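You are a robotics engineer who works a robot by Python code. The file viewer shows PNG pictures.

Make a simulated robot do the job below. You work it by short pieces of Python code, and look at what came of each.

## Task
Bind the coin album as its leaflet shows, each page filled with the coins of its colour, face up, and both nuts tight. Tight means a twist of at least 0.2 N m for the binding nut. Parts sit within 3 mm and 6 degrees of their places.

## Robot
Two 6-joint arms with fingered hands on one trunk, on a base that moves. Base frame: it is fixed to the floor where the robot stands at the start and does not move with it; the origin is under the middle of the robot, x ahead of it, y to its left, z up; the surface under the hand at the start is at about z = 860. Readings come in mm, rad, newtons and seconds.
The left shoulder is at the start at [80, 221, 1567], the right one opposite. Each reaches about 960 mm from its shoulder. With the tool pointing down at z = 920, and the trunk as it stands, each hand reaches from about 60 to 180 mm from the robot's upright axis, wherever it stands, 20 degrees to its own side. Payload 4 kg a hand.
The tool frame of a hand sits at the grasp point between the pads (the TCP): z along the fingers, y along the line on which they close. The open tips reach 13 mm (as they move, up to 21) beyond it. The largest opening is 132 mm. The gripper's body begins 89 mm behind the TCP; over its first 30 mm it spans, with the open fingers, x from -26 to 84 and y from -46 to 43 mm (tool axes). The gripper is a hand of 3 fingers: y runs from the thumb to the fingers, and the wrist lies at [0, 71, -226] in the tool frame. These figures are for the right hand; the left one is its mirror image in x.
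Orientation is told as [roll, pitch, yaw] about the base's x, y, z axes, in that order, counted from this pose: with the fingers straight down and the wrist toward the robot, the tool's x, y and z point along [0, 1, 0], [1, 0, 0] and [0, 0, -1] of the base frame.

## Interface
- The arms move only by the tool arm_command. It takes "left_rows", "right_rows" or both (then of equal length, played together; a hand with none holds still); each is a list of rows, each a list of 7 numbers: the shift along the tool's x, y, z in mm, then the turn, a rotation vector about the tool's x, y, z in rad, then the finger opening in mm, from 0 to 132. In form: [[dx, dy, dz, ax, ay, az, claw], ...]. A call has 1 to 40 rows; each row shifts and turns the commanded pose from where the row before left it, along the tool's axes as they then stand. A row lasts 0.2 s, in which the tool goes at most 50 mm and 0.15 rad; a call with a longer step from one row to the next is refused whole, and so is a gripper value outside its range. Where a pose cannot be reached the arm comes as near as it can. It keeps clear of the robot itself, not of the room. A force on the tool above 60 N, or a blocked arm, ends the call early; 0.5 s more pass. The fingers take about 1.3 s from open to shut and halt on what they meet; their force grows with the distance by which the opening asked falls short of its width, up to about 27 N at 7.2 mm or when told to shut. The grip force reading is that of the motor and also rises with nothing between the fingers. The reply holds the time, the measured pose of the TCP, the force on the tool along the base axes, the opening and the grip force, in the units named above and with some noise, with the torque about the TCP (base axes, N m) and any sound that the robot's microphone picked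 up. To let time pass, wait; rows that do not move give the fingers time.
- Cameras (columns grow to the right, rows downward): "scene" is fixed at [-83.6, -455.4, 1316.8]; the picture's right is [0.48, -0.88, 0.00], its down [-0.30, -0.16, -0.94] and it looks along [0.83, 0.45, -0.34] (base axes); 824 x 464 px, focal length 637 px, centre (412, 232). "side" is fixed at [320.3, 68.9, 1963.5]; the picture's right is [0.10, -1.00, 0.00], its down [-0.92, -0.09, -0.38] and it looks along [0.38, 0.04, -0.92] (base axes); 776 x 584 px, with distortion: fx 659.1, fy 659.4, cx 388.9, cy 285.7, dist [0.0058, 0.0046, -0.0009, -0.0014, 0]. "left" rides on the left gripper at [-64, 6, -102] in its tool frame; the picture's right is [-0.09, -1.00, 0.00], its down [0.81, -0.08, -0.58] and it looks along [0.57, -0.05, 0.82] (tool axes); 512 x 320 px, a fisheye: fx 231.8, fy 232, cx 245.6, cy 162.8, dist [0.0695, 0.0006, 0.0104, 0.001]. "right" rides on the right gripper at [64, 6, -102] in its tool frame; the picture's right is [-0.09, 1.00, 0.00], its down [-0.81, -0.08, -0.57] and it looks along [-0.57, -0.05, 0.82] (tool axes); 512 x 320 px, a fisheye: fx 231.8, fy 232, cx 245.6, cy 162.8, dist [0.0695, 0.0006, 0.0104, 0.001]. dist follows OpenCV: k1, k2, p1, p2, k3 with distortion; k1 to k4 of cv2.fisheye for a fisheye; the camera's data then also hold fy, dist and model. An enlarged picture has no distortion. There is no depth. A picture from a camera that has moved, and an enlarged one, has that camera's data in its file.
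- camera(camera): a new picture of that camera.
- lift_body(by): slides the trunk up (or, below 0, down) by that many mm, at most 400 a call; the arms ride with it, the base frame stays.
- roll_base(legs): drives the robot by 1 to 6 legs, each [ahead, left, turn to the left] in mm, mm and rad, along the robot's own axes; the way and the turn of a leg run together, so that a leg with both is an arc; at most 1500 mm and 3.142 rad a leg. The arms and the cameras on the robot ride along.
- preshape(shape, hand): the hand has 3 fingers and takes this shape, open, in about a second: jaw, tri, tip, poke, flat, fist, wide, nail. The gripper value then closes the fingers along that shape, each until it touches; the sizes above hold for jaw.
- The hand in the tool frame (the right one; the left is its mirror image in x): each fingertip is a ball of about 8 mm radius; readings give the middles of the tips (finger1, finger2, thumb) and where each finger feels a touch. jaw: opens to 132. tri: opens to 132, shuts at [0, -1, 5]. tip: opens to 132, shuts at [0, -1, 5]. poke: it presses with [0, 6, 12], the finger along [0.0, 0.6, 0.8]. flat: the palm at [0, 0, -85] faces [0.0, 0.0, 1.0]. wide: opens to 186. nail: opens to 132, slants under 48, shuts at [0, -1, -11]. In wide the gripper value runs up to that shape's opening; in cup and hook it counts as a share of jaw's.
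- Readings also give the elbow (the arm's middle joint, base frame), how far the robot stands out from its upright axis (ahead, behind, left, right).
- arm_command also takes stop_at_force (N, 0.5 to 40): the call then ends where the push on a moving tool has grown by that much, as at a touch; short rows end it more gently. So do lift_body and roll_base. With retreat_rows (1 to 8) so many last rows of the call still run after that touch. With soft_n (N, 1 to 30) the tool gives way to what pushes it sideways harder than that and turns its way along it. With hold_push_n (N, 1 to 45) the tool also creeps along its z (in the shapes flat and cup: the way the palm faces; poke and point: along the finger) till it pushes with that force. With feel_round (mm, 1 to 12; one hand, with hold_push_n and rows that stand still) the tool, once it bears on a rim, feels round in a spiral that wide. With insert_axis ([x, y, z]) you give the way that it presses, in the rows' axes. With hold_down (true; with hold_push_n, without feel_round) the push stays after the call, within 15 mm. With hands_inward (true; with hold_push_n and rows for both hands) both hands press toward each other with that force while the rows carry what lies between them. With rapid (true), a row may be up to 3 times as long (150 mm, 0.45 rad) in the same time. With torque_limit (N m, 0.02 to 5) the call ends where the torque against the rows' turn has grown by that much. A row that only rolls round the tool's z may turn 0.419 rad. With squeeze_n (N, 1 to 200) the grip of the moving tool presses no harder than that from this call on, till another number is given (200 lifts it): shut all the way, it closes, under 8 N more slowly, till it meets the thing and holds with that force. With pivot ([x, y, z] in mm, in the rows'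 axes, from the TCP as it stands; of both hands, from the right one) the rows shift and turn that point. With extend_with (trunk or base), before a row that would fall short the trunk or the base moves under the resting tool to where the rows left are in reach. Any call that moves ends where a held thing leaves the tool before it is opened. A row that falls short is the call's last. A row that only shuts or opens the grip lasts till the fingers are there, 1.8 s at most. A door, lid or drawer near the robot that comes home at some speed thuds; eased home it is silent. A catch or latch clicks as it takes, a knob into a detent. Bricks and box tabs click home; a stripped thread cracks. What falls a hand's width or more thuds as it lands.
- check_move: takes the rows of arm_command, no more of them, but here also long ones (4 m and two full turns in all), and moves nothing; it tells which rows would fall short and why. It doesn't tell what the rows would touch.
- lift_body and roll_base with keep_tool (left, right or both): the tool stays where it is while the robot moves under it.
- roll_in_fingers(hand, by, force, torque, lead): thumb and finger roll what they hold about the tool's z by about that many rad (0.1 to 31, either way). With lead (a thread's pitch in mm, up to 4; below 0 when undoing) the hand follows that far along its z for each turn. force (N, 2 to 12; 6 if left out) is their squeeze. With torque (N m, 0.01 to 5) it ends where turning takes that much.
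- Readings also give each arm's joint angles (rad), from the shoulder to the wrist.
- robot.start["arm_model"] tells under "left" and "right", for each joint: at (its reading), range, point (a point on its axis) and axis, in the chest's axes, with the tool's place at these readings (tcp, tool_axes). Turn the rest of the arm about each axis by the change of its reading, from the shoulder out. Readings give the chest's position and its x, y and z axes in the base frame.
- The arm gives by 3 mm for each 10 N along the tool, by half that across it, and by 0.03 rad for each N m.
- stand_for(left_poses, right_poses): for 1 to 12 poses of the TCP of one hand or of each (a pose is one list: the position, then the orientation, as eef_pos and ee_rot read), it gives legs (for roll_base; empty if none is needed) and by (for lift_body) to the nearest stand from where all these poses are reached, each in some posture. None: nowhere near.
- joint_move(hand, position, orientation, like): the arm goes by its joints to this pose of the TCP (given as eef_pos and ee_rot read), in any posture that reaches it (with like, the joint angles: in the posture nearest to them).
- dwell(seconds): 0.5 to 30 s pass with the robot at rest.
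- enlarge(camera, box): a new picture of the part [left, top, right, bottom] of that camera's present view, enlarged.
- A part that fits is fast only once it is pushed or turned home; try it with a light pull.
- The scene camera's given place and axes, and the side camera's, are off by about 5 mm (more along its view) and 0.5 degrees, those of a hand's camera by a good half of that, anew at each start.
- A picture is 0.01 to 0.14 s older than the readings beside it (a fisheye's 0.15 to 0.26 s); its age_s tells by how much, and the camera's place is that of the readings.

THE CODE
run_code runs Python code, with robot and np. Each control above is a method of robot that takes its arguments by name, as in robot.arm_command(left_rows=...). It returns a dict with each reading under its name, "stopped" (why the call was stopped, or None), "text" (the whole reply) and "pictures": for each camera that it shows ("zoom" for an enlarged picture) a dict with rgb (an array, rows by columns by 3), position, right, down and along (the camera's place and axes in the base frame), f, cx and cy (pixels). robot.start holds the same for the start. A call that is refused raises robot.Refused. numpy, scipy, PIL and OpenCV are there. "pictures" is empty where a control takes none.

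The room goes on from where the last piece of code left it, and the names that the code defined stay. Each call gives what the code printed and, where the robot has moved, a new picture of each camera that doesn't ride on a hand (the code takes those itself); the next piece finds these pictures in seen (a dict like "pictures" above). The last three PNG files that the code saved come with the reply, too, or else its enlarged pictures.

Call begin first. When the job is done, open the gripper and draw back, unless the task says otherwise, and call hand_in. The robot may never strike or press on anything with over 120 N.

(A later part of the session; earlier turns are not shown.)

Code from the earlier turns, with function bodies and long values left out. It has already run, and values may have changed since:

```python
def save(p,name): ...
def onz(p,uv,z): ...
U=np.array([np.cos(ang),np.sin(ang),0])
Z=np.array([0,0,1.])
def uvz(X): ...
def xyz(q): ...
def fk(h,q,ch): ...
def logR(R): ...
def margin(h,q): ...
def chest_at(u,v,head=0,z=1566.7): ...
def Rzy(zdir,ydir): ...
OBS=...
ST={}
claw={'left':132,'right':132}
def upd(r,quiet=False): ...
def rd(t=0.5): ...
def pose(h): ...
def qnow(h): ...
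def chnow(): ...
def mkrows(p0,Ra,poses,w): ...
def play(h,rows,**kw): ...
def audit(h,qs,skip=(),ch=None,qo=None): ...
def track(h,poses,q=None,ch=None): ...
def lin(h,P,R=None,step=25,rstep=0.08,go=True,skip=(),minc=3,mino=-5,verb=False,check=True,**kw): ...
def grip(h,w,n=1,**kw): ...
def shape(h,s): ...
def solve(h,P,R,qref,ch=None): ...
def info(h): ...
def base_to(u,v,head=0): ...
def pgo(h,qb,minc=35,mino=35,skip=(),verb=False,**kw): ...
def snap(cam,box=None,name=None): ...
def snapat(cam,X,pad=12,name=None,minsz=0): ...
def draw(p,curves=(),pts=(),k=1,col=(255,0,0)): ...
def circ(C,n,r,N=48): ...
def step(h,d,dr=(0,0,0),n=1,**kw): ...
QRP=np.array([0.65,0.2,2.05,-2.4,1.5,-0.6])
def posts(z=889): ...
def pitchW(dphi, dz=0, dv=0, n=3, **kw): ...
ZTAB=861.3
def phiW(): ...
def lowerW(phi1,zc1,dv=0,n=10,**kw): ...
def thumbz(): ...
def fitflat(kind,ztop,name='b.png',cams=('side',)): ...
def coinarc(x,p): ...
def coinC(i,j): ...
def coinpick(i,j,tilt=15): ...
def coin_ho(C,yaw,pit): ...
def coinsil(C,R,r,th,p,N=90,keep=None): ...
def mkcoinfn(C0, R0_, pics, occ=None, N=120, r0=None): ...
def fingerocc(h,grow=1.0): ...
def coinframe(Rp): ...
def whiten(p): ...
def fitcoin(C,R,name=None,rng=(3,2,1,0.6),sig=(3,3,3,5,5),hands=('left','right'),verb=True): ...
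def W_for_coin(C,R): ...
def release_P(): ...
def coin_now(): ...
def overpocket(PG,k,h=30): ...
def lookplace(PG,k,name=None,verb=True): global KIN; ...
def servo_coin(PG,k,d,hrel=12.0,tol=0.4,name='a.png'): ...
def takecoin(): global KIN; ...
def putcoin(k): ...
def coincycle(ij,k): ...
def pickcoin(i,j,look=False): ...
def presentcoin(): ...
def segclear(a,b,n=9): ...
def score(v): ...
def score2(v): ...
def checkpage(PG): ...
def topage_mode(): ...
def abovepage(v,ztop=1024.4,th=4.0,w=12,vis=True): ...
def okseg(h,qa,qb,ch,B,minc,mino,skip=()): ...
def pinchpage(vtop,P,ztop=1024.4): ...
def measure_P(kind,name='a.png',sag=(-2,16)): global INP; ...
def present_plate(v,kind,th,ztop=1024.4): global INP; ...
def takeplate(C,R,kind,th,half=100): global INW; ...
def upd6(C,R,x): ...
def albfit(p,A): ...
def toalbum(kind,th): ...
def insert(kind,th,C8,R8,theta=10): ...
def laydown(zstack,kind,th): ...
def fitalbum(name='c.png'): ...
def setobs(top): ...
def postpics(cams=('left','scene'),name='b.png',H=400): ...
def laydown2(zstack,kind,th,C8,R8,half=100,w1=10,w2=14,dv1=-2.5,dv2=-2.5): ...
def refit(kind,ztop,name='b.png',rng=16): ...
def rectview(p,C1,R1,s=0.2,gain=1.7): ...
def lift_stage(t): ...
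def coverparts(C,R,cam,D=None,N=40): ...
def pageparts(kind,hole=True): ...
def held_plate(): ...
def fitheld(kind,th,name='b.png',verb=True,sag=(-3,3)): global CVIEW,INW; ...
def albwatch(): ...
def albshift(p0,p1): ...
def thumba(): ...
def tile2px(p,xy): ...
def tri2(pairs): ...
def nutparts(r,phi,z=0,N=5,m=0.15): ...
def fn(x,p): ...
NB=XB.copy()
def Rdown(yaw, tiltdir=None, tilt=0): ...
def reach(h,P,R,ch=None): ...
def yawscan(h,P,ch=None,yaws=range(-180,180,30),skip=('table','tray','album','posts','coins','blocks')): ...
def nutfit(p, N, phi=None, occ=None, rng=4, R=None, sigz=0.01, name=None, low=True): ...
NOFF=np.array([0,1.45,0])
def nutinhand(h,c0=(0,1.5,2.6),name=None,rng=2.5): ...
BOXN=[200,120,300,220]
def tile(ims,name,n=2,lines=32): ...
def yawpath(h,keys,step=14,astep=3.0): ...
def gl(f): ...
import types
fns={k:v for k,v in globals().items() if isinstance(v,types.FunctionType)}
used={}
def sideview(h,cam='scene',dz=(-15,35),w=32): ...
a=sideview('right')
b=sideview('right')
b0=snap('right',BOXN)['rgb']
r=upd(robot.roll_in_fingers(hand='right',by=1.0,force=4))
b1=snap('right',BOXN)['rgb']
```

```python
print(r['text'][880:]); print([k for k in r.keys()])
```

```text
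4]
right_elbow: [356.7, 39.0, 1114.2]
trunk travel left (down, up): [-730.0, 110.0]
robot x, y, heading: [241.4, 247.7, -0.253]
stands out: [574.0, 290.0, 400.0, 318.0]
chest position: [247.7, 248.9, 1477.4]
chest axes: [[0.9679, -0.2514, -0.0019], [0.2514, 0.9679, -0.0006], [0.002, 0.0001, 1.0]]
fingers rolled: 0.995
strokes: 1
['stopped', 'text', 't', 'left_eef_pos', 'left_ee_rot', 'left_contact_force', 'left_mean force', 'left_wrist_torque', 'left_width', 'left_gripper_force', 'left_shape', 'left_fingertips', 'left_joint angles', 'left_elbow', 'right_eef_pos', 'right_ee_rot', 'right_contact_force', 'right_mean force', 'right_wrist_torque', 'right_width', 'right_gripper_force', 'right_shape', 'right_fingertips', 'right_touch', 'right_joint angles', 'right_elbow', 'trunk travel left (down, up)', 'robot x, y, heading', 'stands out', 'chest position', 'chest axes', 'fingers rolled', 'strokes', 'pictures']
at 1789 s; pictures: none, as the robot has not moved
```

```python
step('right',Z*1.5); grip('right',36,squeeze_n=200); step('right',Z*45,n=4); rd()
NA2,ph,inf=nutfit(snapat('right',circ(xyz([641.4,367.2,872.6]),Z,26),1),xyz([641.4,367.2,872.6]),occ=None); print(uvz(NA2),inf['inl'])
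OBS['nutA']=([626,352,860],[657,383,875])
upd(robot.lift_body(by=float(1567-ST['chest position'][2]))); rd()
shape('right','tip'); grip('right',30)
for y in (-82,-75,-68): print(y,[np.round(q,2).tolist() for dz in (3,40,70) for q in reach('right',NB+Z*dz,Rdown(y))])
RN=Rdown(-82); q=solve('right',NB+Z*75,RN,[0.4,0.25,1.4,-2.5,1.9,-1.95]); pgo('right',q,minc=22,verb=True)
lin('right',NB+Z*45-RN@NOFF,RN,minc=5); rd()
p=snapat('right',circ(NB,Z,26),1); NB2,ph,inf=nutfit(p,NB,occ=fingerocc('right'),name='b.png'); print(uvz(NB2),np.degrees(ph),inf['inl'],inf['n'],inf['med']); info('right')
pr=snapat('right',circ(NB,Z,85),1); save(pr['rgb'],'a.png')
```

```text
[643.49 367.15 872.6 ] 89
-82 [[0.41, 0.31, 1.04, -2.55, 1.73, -2.14], [0.41, 0.27, 1.2, -2.54, 1.84, -2.07], [0.41, 0.26, 1.31, -2.52, 1.91, -2.01]]
-75 [[0.4, 0.33, 1.0, -2.6, 1.78, -2.24], [0.4, 0.3, 1.17, -2.58, 1.89, -2.17], [0.4, 0.28, 1.28, -2.56, 1.97, -2.12]]
-68 [[0.39, 0.35, 0.97, -2.65, 1.82, -2.34], [0.39, 0.32, 1.14, -2.63, 1.94, -2.28]]
jgo right 18 {'room': (34.8, 'blocks', 14), 'other': (177.5, (0, 8)), 'body': 71.5, 'margin': 0.08, 'minJ6': 1.38}
[677.22 -38.94 881.14] 2.9897225021245726 96 108 0.53
right uvz [677.53 -37.41 926.7 ] z [-0. -0. -1.] y [ 0.14 -0.99  0.  ] q [ 0.41  0.25  1.25 -2.53  1.86 -2.05] w 29.2 gf 0.0 F [-0.1, 0.09, 0.15] []
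at 1805 s; pictures: scene, side, b.png, a.png
```

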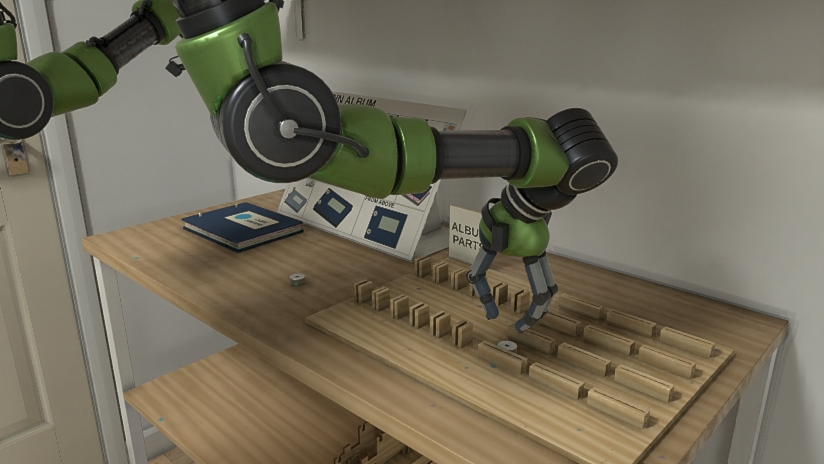

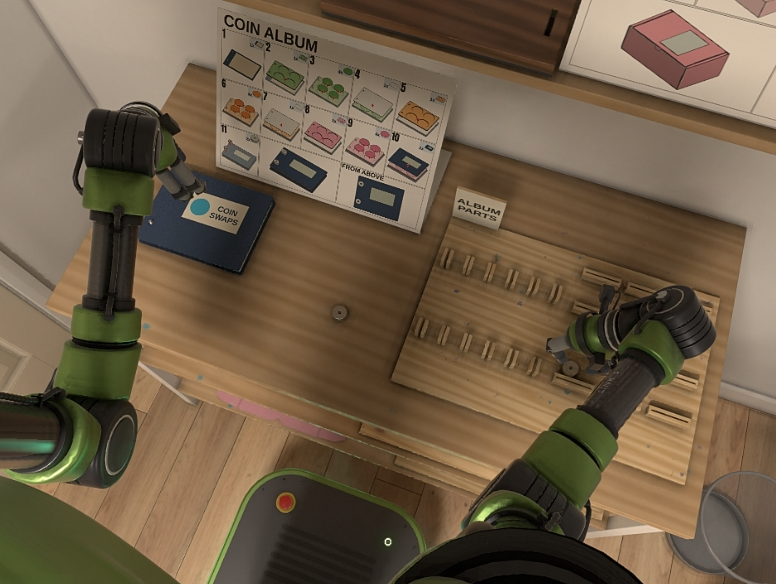

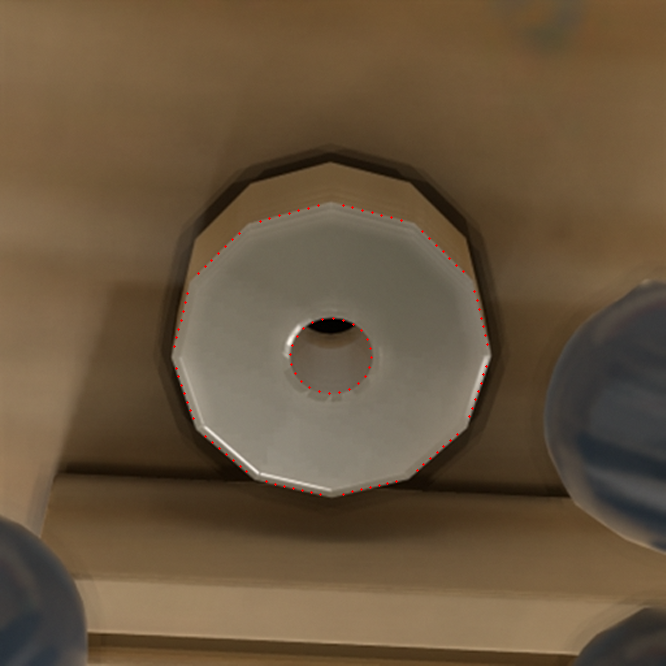

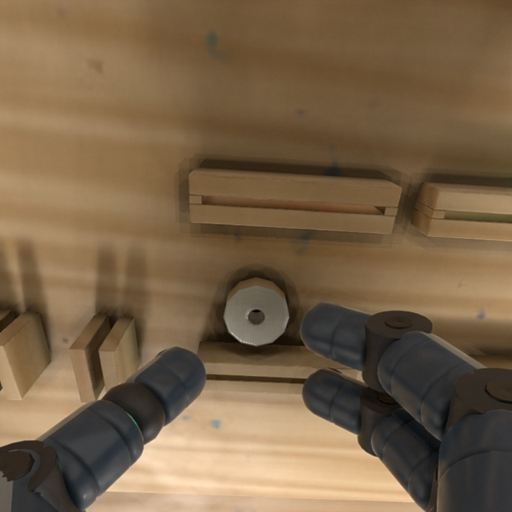

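```python
print('holder base edge',uvz(onz(p,np.array([60,473])/1.3,869)),uvz(onz(p,np.array([560,495])/1.3,869)))
for zt in (885,887,889): print(zt,'holder top far edge',uvz(onz(p,np.array([90,580])/1.3,zt)),uvz(onz(p,np.array([650,600])/1.3,zt)))
print('row1 holder near top edge',uvz(onz(pr,[190,222],887)),uvz(onz(pr,[392,233],887)))
for nm,uv,z in [('block base far right',[134,318],869),('block base near right',[139,368],869),('block top far right',[108,351],900),('block top far left',[99,350],900)]: print(nm,uvz(onz(pr,uv,z)))
ps_=snapat('side',circ(xyz([670,0,880]),Z,50),1); sc_=snapat('scene',circ(xyz([670,0,890]),Z,50),8)
bx=[xyz([u_,v_,z_]) for u_ in (647,674) for v_ in (12,29) for z_ in (869,901)]+[xyz([u_,v_,z_]) for u_ in (645,659) for v_ in (-14,-84) for z_ in (869,887)]
save(np.hstack([draw(ps_,[np.array(bx)],k=1.0)[:464],draw(sc_,[np.array(bx)],k=1.0)[:464]]),'a.png')
```

```text
holder base edge [658.95 -15.05 869.  ] [658.69 -61.12 869.  ]
885 holder top far edge [657.33 -19.25 885.  ] [657.43 -67.43 885.  ]
887 holder top far edge [658.54 -19.46 887.  ] [658.64 -66.98 887.  ]
889 holder top far edge [659.75 -19.68 889.  ] [659.85 -66.53 889.  ]
row1 holder near top edge [713.18 -15.07 887.  ] [712.73 -83.32 887.  ]
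block base far right [668.88  13.2  869.  ]
block base near right [643.59  14.   869.  ]
block top far right [669.99  15.12 900.  ]
block top far left [670.27  18.33 900.  ]
at 1805 s; pictures: a.png
```

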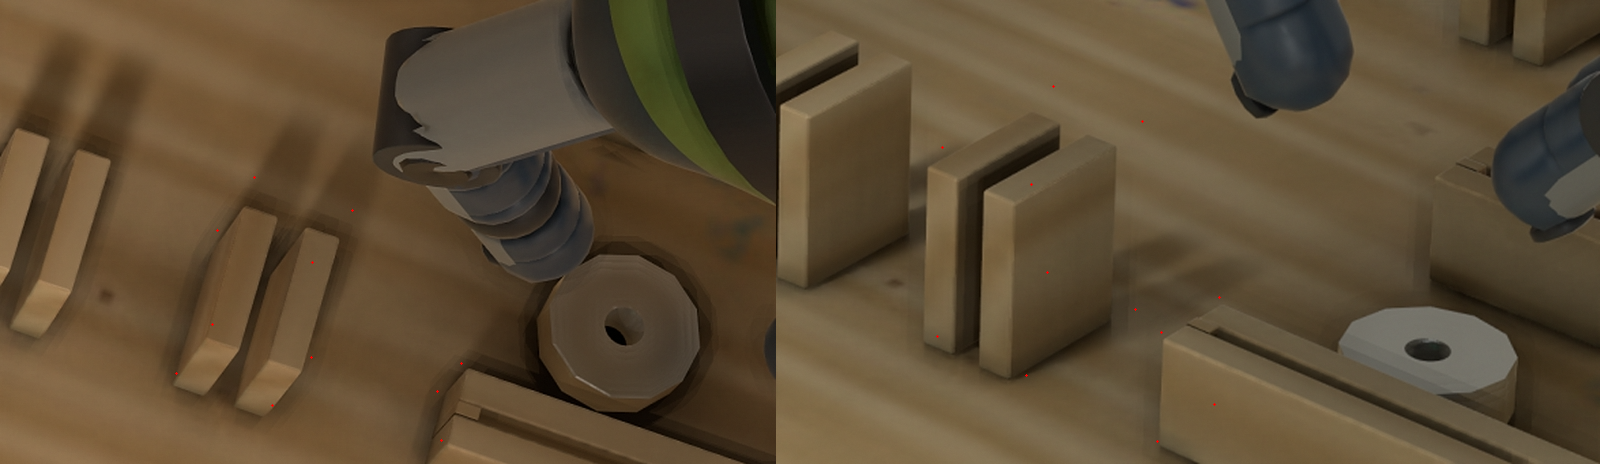

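```python
RN=Rdown(-74); NB=NB2.copy(); Gp=NB-RN@NOFF
lin('right',np.r_[Gp[:2],906],RN,minc=0,skip=('coins','pages','blocks','tray')); rd()
p=snapat('right',circ(NB,Z,26),1); NB,ph,inf=nutfit(p,NB,occ=fingerocc('right'),rng=2); print(uvz(NB),inf['inl'])
P,R=pose('right'); Gp=NB-R@NOFF; r=step('right',np.r_[Gp[:2],888]-P,n=6,stop_at_force=2); rd(); info('right'); assert not r['stopped']
r=step('right',-Z*7,n=10,stop_at_force=2); rd(); info('right'); P,R=pose('right'); print('nut top in tool',R.T@(NB-P))
BOXT=[200,105,300,205]; a0=snap('right',BOXT)['rgb']; tile([a0,snap('right',[150,55,350,255])['rgb']],'a.png',lines=0)
```

```text
[678.83 -38.11 881.14] 101
right uvz [678.43 -37.7  888.7 ] z [-0.    0.01 -1.  ] y [ 0.28 -0.96 -0.01] q [ 0.4   0.31  1.06 -2.6   1.81 -2.24] w 29.2 gf 0.0 F [0.12, -0.28, 0.19] []
STOPPED: stopped in row 10 (right hand): the force on the tool changed by as much as was asked; the commanded pose now lies on the row's line, as far along as the tool got
right uvz [675.83 -37.22 883.9 ] z [-0.    0.01 -1.  ] y [ 0.28 -0.96 -0.01] q [ 0.4   0.32  1.03 -2.6   1.8  -2.25] w 29.3 gf 0.1 F [0.17, 0.19, -0.26] []
nut top in tool [2.63 1.71 2.75]
at 1811 s; pictures: scene, side, a.png
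```

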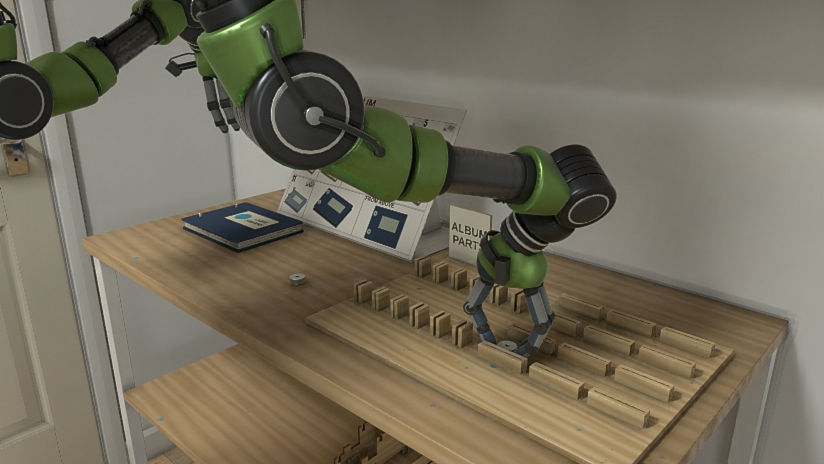

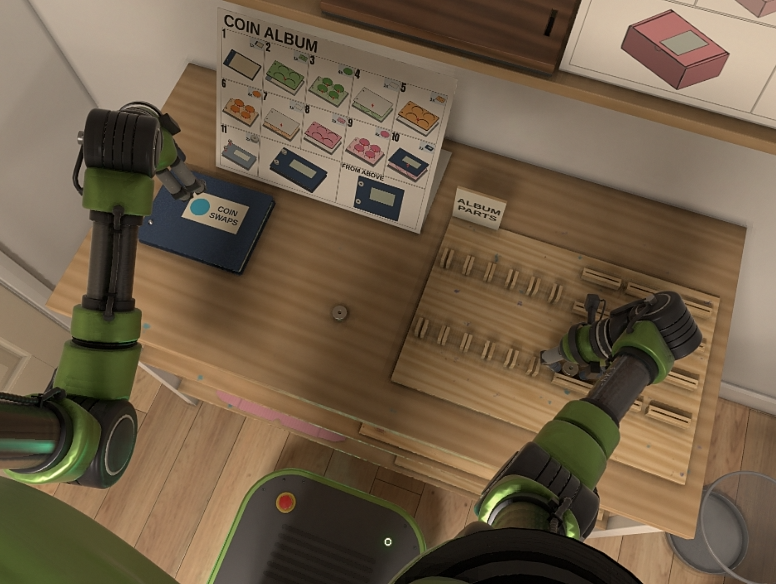

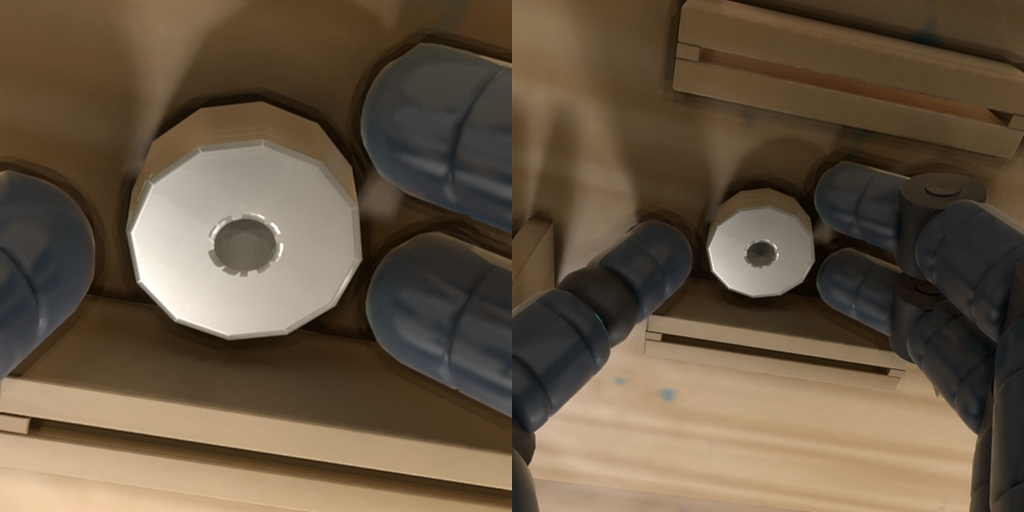

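```python
r=upd(robot.arm_command(right_rows=[[0,0,0,0,0,0,0]]*3,squeeze_n=5,hold_push_n=3)); claw['right']=0; rd(); info('right')
a1=snap('right',BOXT)['rgb']
step('right',Z*9+U*1.0,n=3,stop_at_force=3); rd(); info('right'); a2=snap('right',BOXT)['rgb']
rd(3); info('right'); a3=snap('right',BOXT)['rgb']
tile([a0,a1,a2,a3],'a.png')
```

```text
right uvz [676.1  -37.46 883.6 ] z [-0.    0.01 -1.  ] y [ 0.28 -0.96 -0.  ] q [ 0.4   0.32  1.03 -2.6   1.8  -2.25] w 16.2 gf 5.1 F [0.44, -0.42, 3.22] [('right_touch', [[6.6, 12.2, 6.1], [-9.7, 13.1, 8.7], [1.6, -9.6, 3.5]])]
right uvz [677.7  -37.26 892.  ] z [-0.    0.01 -1.  ] y [ 0.28 -0.96 -0.01] q [ 0.39  0.31  1.07 -2.59  1.82 -2.24] w 16.0 gf 4.8 F [-0.53, 0.14, -0.36] [('right_touch', [[6.9, 12.0, 5.6], [-8.1, 12.1, 5.5], [1.4, -10.2, 4.3]])]
right uvz [677.8  -37.24 892.  ] z [-0.    0.01 -1.  ] y [ 0.28 -0.96 -0.01] q [ 0.39  0.31  1.07 -2.59  1.82 -2.24] w 16.0 gf 4.9 F [0.07, -0.05, -0.27] [('right_touch', [[6.6, 11.3, 4.6], [-6.9, 11.1, 4.8], [0.9, -11.4, 3.8]])]
at 1818 s; pictures: scene, side, a.png
```

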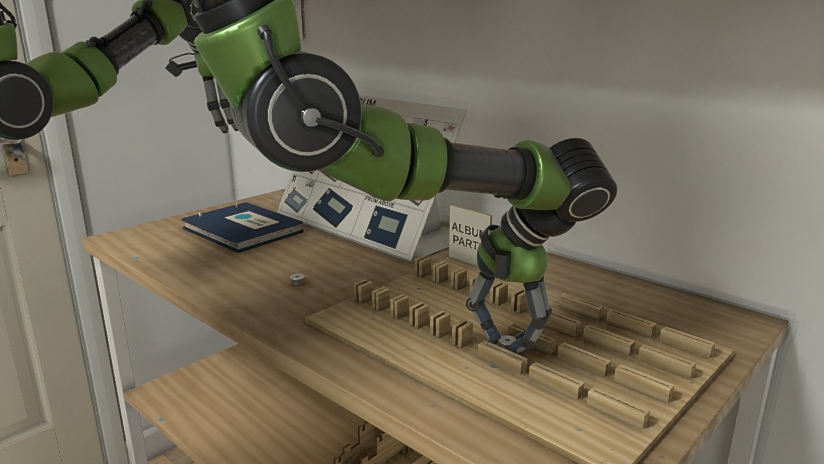

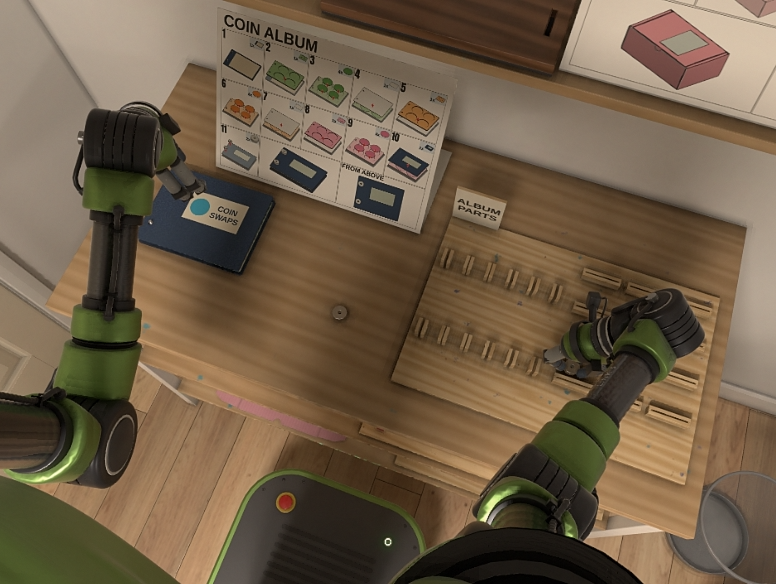

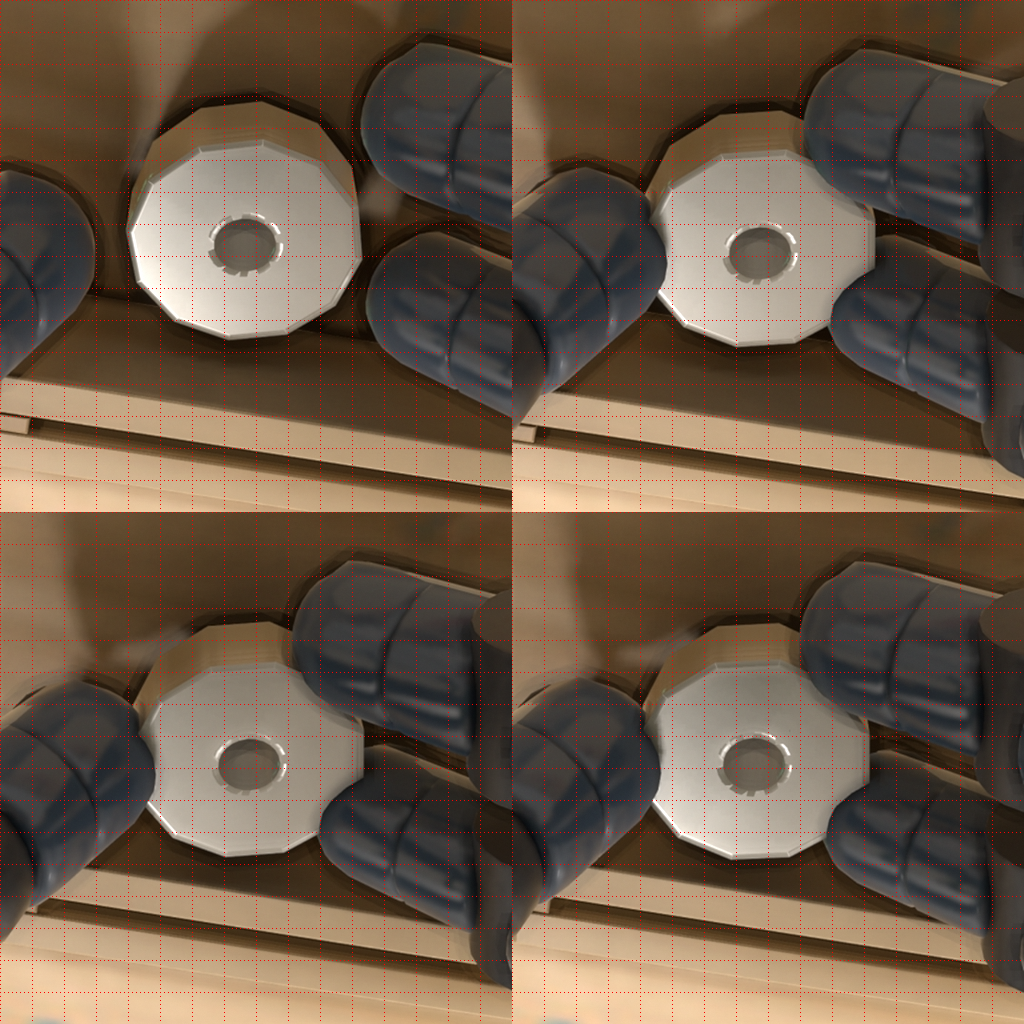

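```python
step('right',Z*24,n=4,stop_at_force=3); rd()
Pa,Ra,ps=yawpath('right',[(677,-37,918,-78),(600,-45,918,-100),(590,100,915,-100),(590,270,915,-92),(650,305,910,-88),(712,360,900,-85)])
qs=track('right',ps); a=audit('right',qs[8:],skip=('tray','table')); print(len(ps),audit('right',qs[:8],skip=('tray','table')),a); assert a['room'][0]>8 and a['other'][0]>40 and a['margin']>0.03
rows=mkrows(Pa,Ra,ps,0); r=play('right',rows[:16]); rd(); info('right'); b1=snap('right',BOXT)['rgb']; assert not r['stopped'] and ST['right_gripper_force']>3
r=play('right',rows[16:]); rd(); info('right'); b2=snap('right',BOXT)['rgb']; assert not r['stopped']
r=step('right',Z*(ZTAB+20-pose('right')[0][2]),n=3,stop_at_force=2); r=step('right',-Z*7,n=10,stop_at_force=1.5); print(r['stopped']); rd(); info('right'); print(pose('right')[0][2]-ZTAB)
tile([b1,b2,snap('right',BOXT)['rgb']],'a.png',n=3,lines=64)
```

```text
45 {'room': (14.3, 'coins', 10), 'other': (324.1, (18, 18)), 'body': 116.8, 'margin': 0.14, 'minJ6': 1.79} {'room': (22.6, 'coins', 6), 'other': (194.6, (0, 6)), 'body': 59.9, 'margin': 0.23, 'minJ6': 1.18}
right uvz [596.38  35.2  914.4 ] z [ 0. -0. -1.] y [-0.18 -0.98  0.  ] q [ 0.33 -0.08  1.62 -2.45  1.65 -1.72] w 16.0 gf 4.6 F [0.3, -0.09, -0.26] [('right_touch', [[7.5, 10.8, 4.7], [-7.3, 11.9, 5.1], [0.8, -11.1, 3.6]])]
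right uvz [714.04 361.06 897.  ] z [ 0. -0. -1.] y [ 0.08 -1.    0.  ] q [-0.43  0.41  0.93 -2.43  1.18 -1.46] w 16.0 gf 4.4 F [-0.06, -0.14, 0.32] [('right_touch', [[7.3, 11.6, 5.6], [-7.7, 12.5, 5.3], [0.8, -9.8, 3.4]])]
STOPPED: stopped in row 10 (right hand): the force on the tool changed by as much as was asked; the commanded pose now lies on the row's line, as far along as the tool got
stopped in row 10 (right hand): the force on the tool changed by as much as was asked; the commanded pose now lies on the row's line, as far along as the tool got
right uvz [714.1  359.21 873.9 ] z [ 0. -0. -1.] y [ 0.08 -1.    0.  ] q [-0.43  0.45  0.81 -2.4   1.11 -1.53] w 16.0 gf 4.9 F [-0.43, -0.16, 1.32] [('right_touch', [[6.8, 12.1, 4.7], [-7.5, 12.0, 4.7], [1.2, -10.6, 5.0]])]
12.600000000000023
at 1836 s; pictures: scene, side, a.png
```

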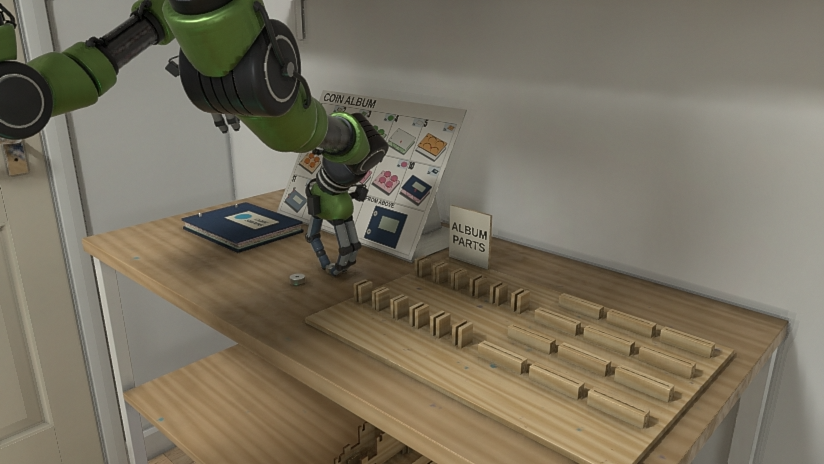

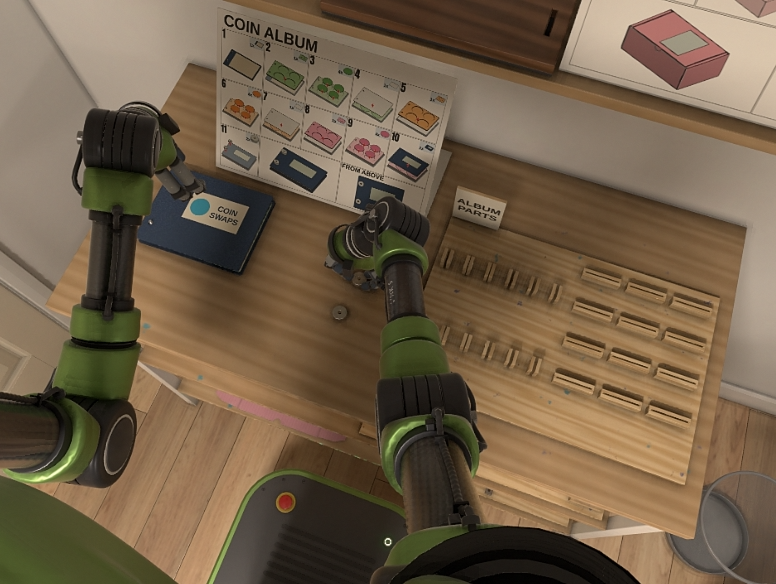

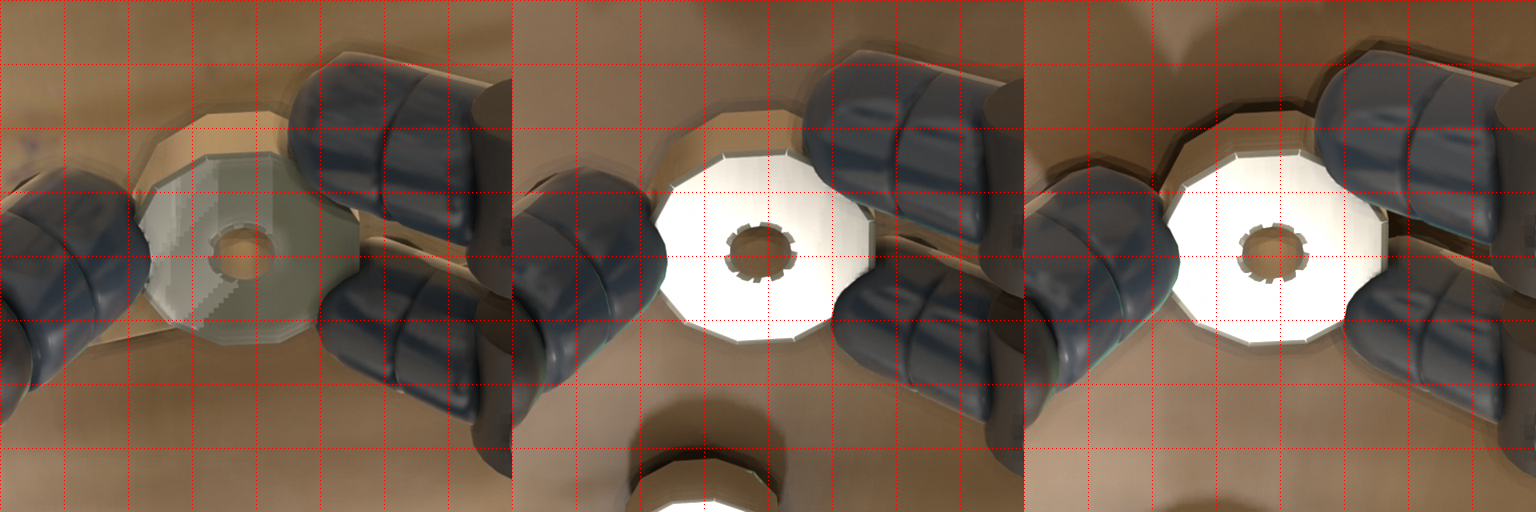

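```python
step('right',Z*0.7); grip('right',34,n=2); step('right',Z*50,n=4); rd()
NB2,ph,inf=nutfit(snapat('right',circ(xyz([714,358,872.3]),Z,26),1),xyz([714,358,872.3]),occ=None); print(uvz(NB2),inf['inl'])
OBS['nutB']=([699,343,860],[730,374,875])
print(uvz(chnow()[0]), uvz(chest_at(180,300)[0]))
def Rhold(tilt,az,yaw=None):
    t=np.radians(tilt); a=np.radians(az); z=np.array([np.sin(t)*np.cos(a),np.sin(t)*np.sin(a),-np.cos(t)])
    b=np.radians(az+180 if yaw is None else yaw); return Rzy(z,[np.cos(b),np.sin(b),0])
def yawrange(P,ch,y0,mm=0.12):
    q=[q for q in reach('left',P,Rdown(y0),ch)]
    if not q: return None
    q0=q[0]; out=[]
    for s in (-1,1):
        q=q0; y=y0
        while abs(y-y0)<200:
            try: qn=solve('left',P,Rdown(y+s*5),q,ch)
            except AssertionError: break
            if np.abs(qn-q).max()>0.5 or margin('left',qn).min()<mm: break
            q=qn; y+=s*5
        out.append(y)
    return out
for vb in (300,380,460):
  for zc in (1477,1530,1580):
    ch=chest_at(180,vb,0,zc); res=[]
    for X in posts(899): res.append((yawrange(X,ch,-90),yawrange(X,ch,150)))
    hs=[]
    for tilt in (0,20,35):
        qs=reach('right',xyz([725,600,896]),Rhold(tilt,80,-90),ch); hs.append(None if not qs else (round(float(margin('right',qs[0]).min()),2),round(float(qs[0][2]),2)))
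    ln=[[(y,round(float(margin('left',q).min()),2)) for y in (-120,120) for q in reach('left',N_,Rdown(y),ch)] for N_ in (NA2,NB2)]
    print(vb,zc,res,'hold',hs,'pick',ln)
```

```text
[714.76 358.42 872.3 ] 90
[ 178.86  303.58 1567.6 ] [ 185.   300.  1566.7]
300 1477 [([-135, -45], [105, 195]), ([-140, -10], [60, 190])] hold [None, (0.54, 0.57), (0.54, 0.57)] pick [[(-120, 0.35), (120, 0.72)], [(-120, 0.43), (120, 0.76)]]
300 1530 [([-140, -30], [85, 195]), ([-145, -50], [95, 195])] hold [None, None, None] pick [[(-120, 0.47), (120, 0.81)], [(-120, 0.56), (120, 0.85)]]
300 1580 [([-140, 110], [-50, 200]), ([-145, -80], [130, 195])] hold [None, None, None] pick [[(-120, 0.59), (120, 0.91)], [(-120, 0.7), (120, 0.97)]]
380 1477 [([-145, -60], [100, 185]), ([-150, -50], [80, 185])] hold [(0.34, 0.77), (0.74, 0.97), (0.89, 0.93)] pick [[(-120, 0.28), (120, 0.53)], [(-120, 0.39), (120, 0.6)]]
380 1530 [([-150, -45], [85, 190]), ([-150, -25], [60, 185])] hold [None, (0.63, 0.66), (0.52, 0.55)] pick [[(-120, 0.41), (120, 0.61)], [(-120, 0.53), (120, 0.69)]]
380 1580 [([-150, -20], [60, 190]), ([-155, -65], [95, 185])] hold [None, None, None] pick [[(-120, 0.54), (120, 0.7)], [(-120, 0.55), (120, 0.81)]]
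460 1477 [([-155, -75], [90, 175]), ([-160, -60], [80, 175])] hold [(0.34, 1.08), (0.73, 1.18), (0.87, 1.11)] pick [[(-120, 0.26), (120, 0.36)], [(-120, 0.41), (120, 0.46)]]
460 1530 [([-160, -60], [80, 180]), ([-160, 110], [-50, 175])] hold [(0.39, 0.85), (0.81, 0.95), (0.8, 0.84)] pick [[(-120, 0.4), (120, 0.42)], [(-120, 0.44), (120, 0.55)]]
460 1580 [([-160, -40], [55, 180]), ([-160, -55], [75, 175])] hold [(0.43, 0.47), (0.57, 0.61), None] pick [[(-120, 0.57), (120, 0.51)], [(120, 0.69)]]
at 1840 s; pictures: scene, side, 1998_zoom.png
```

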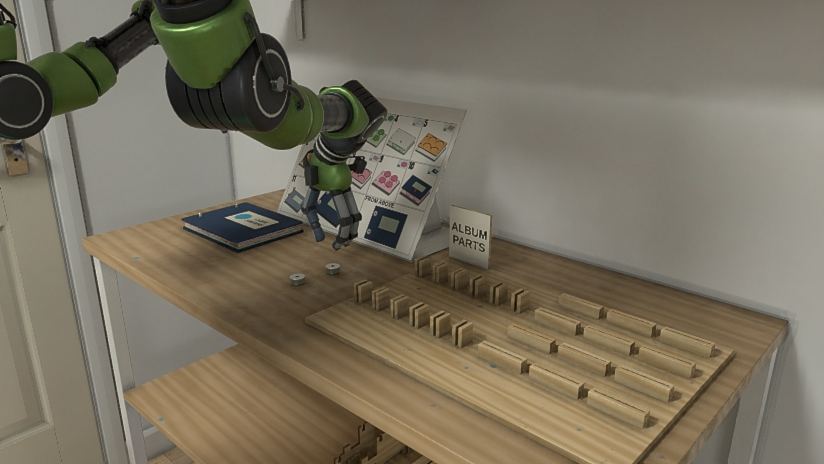

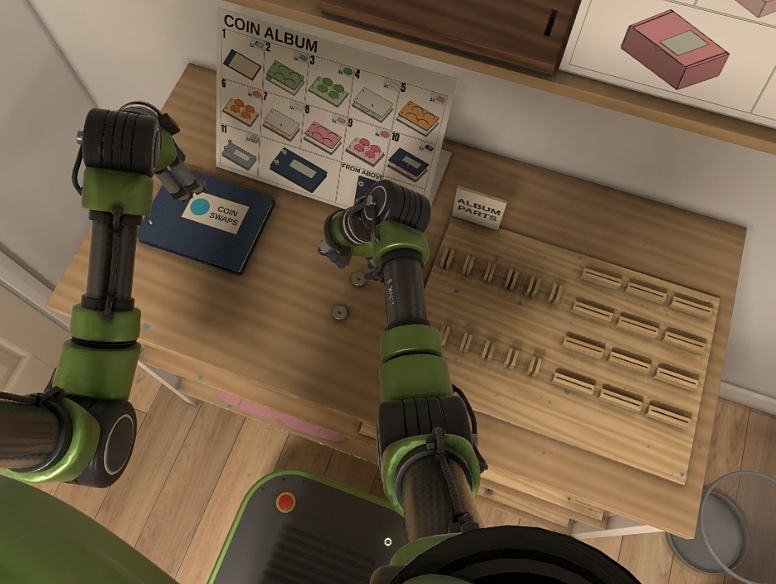

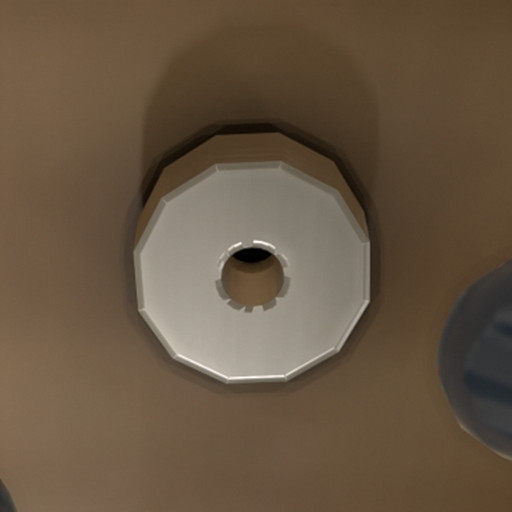

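```python
step('right',Z*60,n=3); pgo('right',QRP,minc=25,verb=True)
base_to(180,390); upd(robot.lift_body(by=float(1510-ST['chest position'][2]))); rd(); info('left'); info('right')
shape('left','tip'); grip('left',34,squeeze_n=200)
ch=chnow()
for X in posts(899): print(yawrange(X,ch,-90),yawrange(X,ch,150))
for N_ in (NA2,NB2): print([(y,np.round(q,2).tolist()) for y in (-120,110,130,150) for q in reach('left',N_,Rdown(y),ch)])
```

```text
jgo right 21 {'room': (46.3, 'shelf', 3), 'other': (187.3, (0, 8)), 'body': 95.9, 'margin': 0.38, 'minJ6': 1.41}
base [182.08 389.34   0.  ] 0.0005820830351891404 chest [ 186.51  389.74 1568.  ]
left uvz [ 711.37  715.68 1042.2 ] z [ 0.19 -0.07 -0.98] y [-0.69 -0.72 -0.08] q [ 0.2   0.    2.04 -0.3  -1.3  -2.5 ] w 39.2 gf 0.0 F [-0.14, -0.01, -0.01] []
right uvz [ 715.24  -31.51 1141.4 ] z [ 0.29  0.12 -0.95] y [-0.93 -0.2  -0.31] q [ 0.64  0.2   2.05 -2.4   1.5  -0.6 ] w 32.6 gf 0.0 F [-0.28, 0.0, 0.2] []
[-150, -55] [90, 185]
[-150, -25] [55, 185]
[(-120, [-0.72, 0.23, 1.28, -0.68, -1.66, -1.38]), (110, [-0.46, 0.06, 1.5, 0.53, -1.08, 2.24]), (130, [-0.51, 0.02, 1.55, 0.29, -0.92, 2.69])]
[(-120, [-0.64, 0.43, 0.99, -0.69, -1.53, -1.38]), (110, [-0.41, 0.25, 1.25, 0.57, -1.06, 2.16]), (130, [-0.45, 0.21, 1.31, 0.34, -0.9, 2.6])]
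at 1853 s; pictures: scene, side
```

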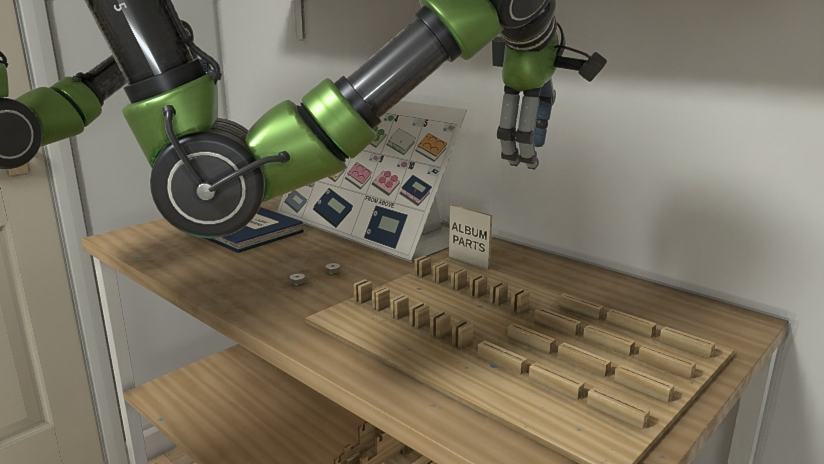

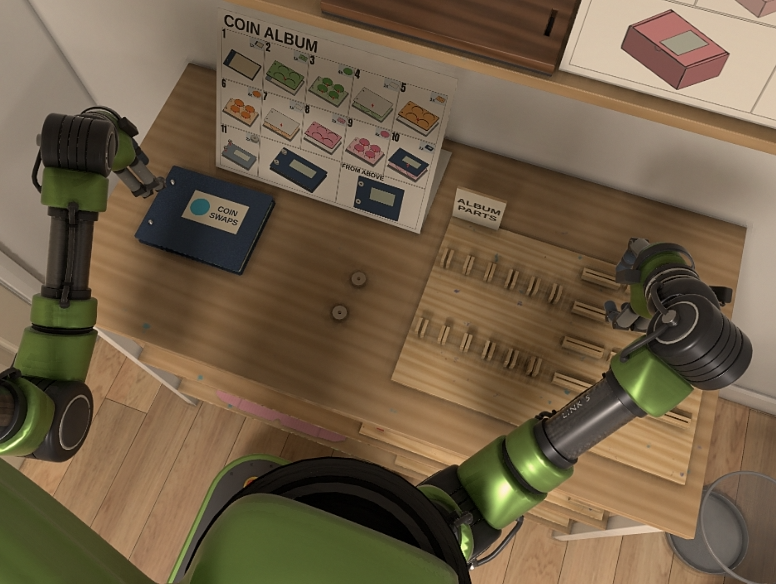

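```python
def overnut(N,yaw=105):
    RN=Rdown(yaw); q=solve('left',N+Z*70,RN,[-0.41,0.25,1.4,0.57,-1.2,2.1]); pgo('left',q,minc=22,verb=True)
    lin('left',N+Z*25-RN@NOFF,RN,minc=3); rd()
    p=snapat('left',circ(N,Z,26),1); N2,ph,inf=nutfit(p,N,occ=fingerocc('left'),name='b.png'); print(uvz(N2),np.degrees(ph),inf['inl'],inf['n'],inf['med']); info('left'); return N2
def downtonut(N):
    P,R=pose('left'); Gp=N-R@NOFF; r=step('left',np.r_[Gp[:2],ZTAB+20]-P,n=6,stop_at_force=2); rd(); assert not r['stopped']
    r=step('left',-Z*8,n=12,stop_at_force=2); rd(); info('left'); P,R=pose('left'); print('nut top in tool',R.T@(N-P),'tcp over table',P[2]-ZTAB)
NB3=overnut(NB2); downtonut(NB3)
BOXL=[195,105,295,205]; a0=snap('left',BOXL)['rgb']; tile([a0,snap('left',[145,55,345,255])['rgb']],'a.png',lines=0)
```

```text
jgo left 55 {'room': (30.9, 'leaf4', 10), 'other': (314.5, (19, 18)), 'body': 83.1, 'margin': 0.53, 'minJ6': 1.28}
[713.93 358.2  872.3 ] 16.85784929046339 108 108 0.36
left uvz [715.39 358.2  896.6 ] z [ 0.  0. -1.] y [-0.27  0.96  0.  ] q [-0.41  0.24  1.35  0.57 -1.17  2.13] w 33.4 gf 0.1 F [0.03, -0.17, 0.33] []
STOPPED: stopped in row 12 (left hand): the force on the tool changed by as much as was asked; the commanded pose now lies on the row's line, as far along as the tool got
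left uvz [712.05 355.9  875.4 ] z [ 0.  0. -1.] y [-0.27  0.96  0.  ] q [-0.41  0.24  1.28  0.59 -1.11  2.09] w 34.1 gf 0.0 F [-0.25, 0.06, -0.08] []
nut top in tool [-2.4   1.72  3.11] tcp over table 14.100000000000023
at 1872 s; pictures: scene, side, b.png, a.png
```

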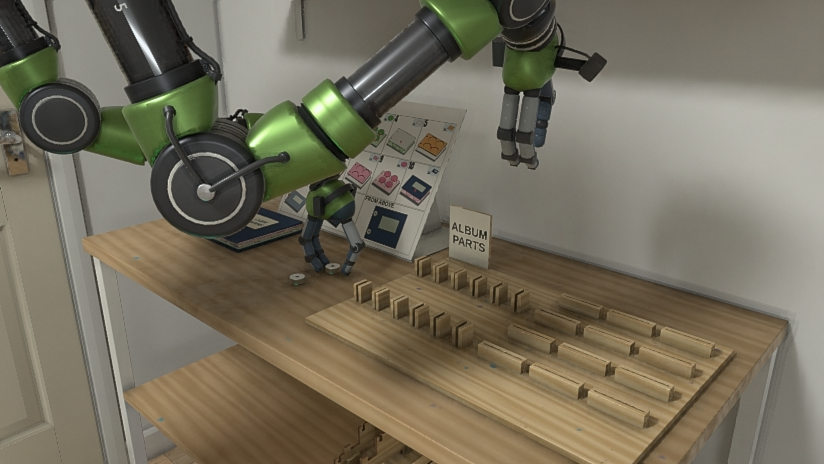

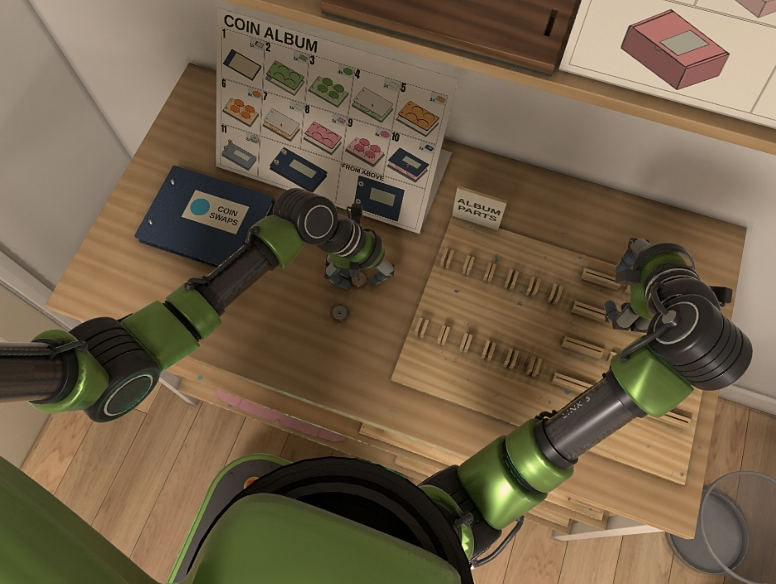

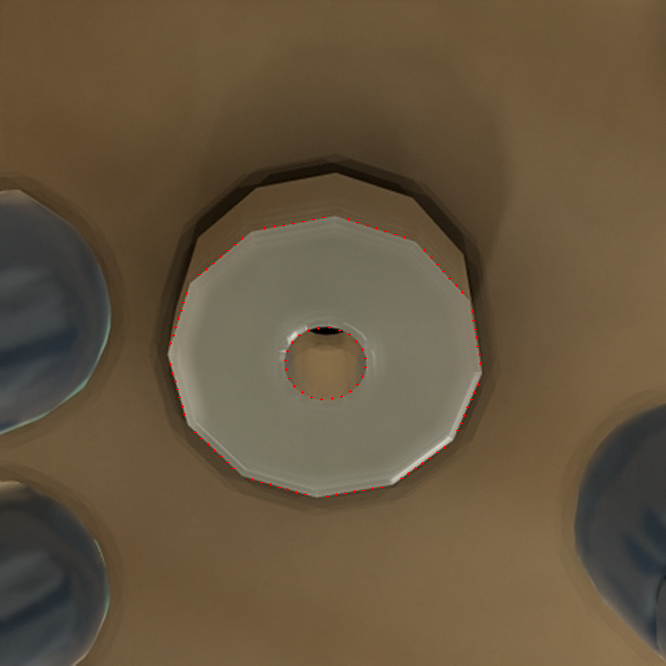

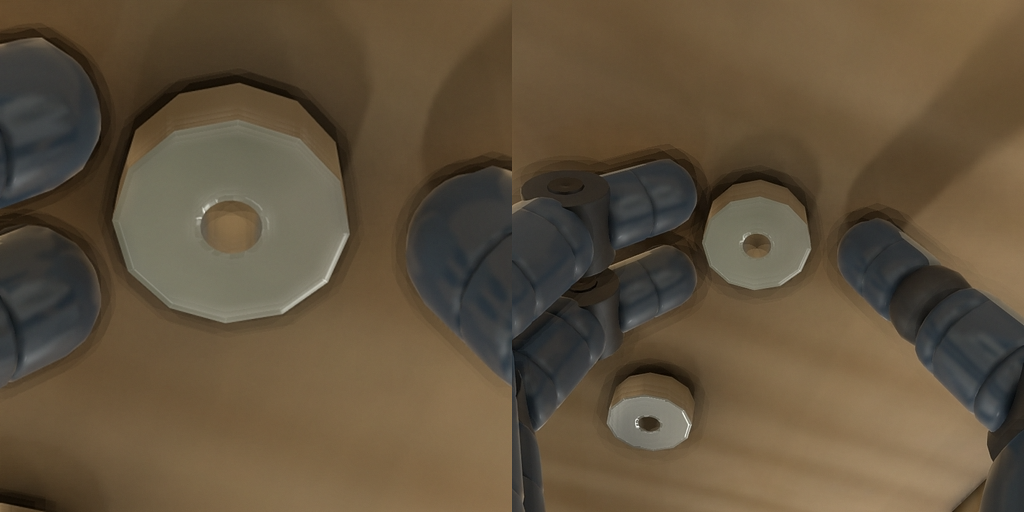

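```python
def nutrel(h,z,c0=(0,1.5),name=None,rng=3,occ=True,verb=True):
    # nut top centre in the tool frame, its depth z given
    P,R=pose(h); Rn=np.array([R[:,0],-R[:,1],-R[:,2]]).T
    p=snapat(h,circ(P+R@np.array([*c0,z]),R[:,2],24),1); P,R=p['P'],p['R']
    N,ph,inf=nutfit(p,P+R@np.array([*c0,z]),occ=fingerocc(h,0.3) if occ else None,R=Rn,rng=rng,name=name)
    c=R.T@(N-P)
    if verb: print('  nut top in tool',c,'phi',np.degrees(ph).round(1),inf['inl'],inf['n'],inf['med'])
    return c,ph
def centre_and_grip():
    for i in range(3):
        c,ph=nutrel('left',pose('left')[0][2]-872.3)
        e=np.array([c[0],c[1]-0.6,0])
        if np.abs(e).max()<0.8: break
        step('left',pose('left')[1]@e*0.85+Z*(0.8 if i==0 else 0),n=2); rd()
    r=upd(robot.arm_command(left_rows=[[0,0,0,0,0,0,claw['left']]]*4,hold_push_n=2.5)); rd(); info('left'); zt=pose('left')[0][2]-872.3
    r=upd(robot.arm_command(left_rows=[[0,0,0,0,0,0,0]]*3,squeeze_n=5,hold_push_n=3)); claw['left']=0; rd(); info('left')
    zt=pose('left')[0][2]-872.3; a1=snap('left',BOXL)['rgb']; nutrel('left',zt)
    step('left',Z*9,n=3); rd(2); info('left'); a2=snap('left',BOXL)['rgb']; c,ph=nutrel('left',zt,name='b.png')
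    tile([a1,a2],'a.png'); return c
CN_=centre_and_grip()
```

```text
nut top in tool [-0.68  2.41  3.1 ] phi 1.6 97 108 0.49
  nut top in tool [0.1  1.35 3.  ] phi 1.5 101 108 0.34
left uvz [712.78 356.3  873.7 ] z [ 0. -0. -1.] y [-0.26  0.96 -0.  ] q [-0.41  0.24  1.27  0.6  -1.11  2.09] w 34.1 gf 0.1 F [-1.12, -0.18, 3.58] [('left_touch', [None, None, [0.3, -28.3, 14.7]])]
left uvz [713.04 356.88 873.9 ] z [ 0.  0. -1.] y [-0.26  0.97 -0.  ] q [-0.41  0.24  1.28  0.59 -1.11  2.09] w 15.6 gf 5.3 F [-0.11, -0.57, 2.34] [('left_touch', [[-7.5, 12.1, 7.5], [9.4, 12.5, 8.0], [-0.3, -10.8, 5.5]])]
  nut top in tool [0.22 2.14 1.6 ] phi 4.3 73 108 0.51
left uvz [713.38 357.17 883.6 ] z [ 0.  0. -1.] y [-0.26  0.97 -0.  ] q [-0.41  0.24  1.3   0.58 -1.13  2.1 ] w 15.2 gf 4.9 F [-0.15, -0.02, -0.16] [('left_touch', [[-6.8, 11.9, 5.4], [6.7, 11.9, 5.8], [0.4, -10.9, 3.9]])]
  nut top in tool [0.12 2.41 1.6 ] phi 5.1 58 108 0.57
at 1880 s; pictures: scene, side, b.png, a.png
```

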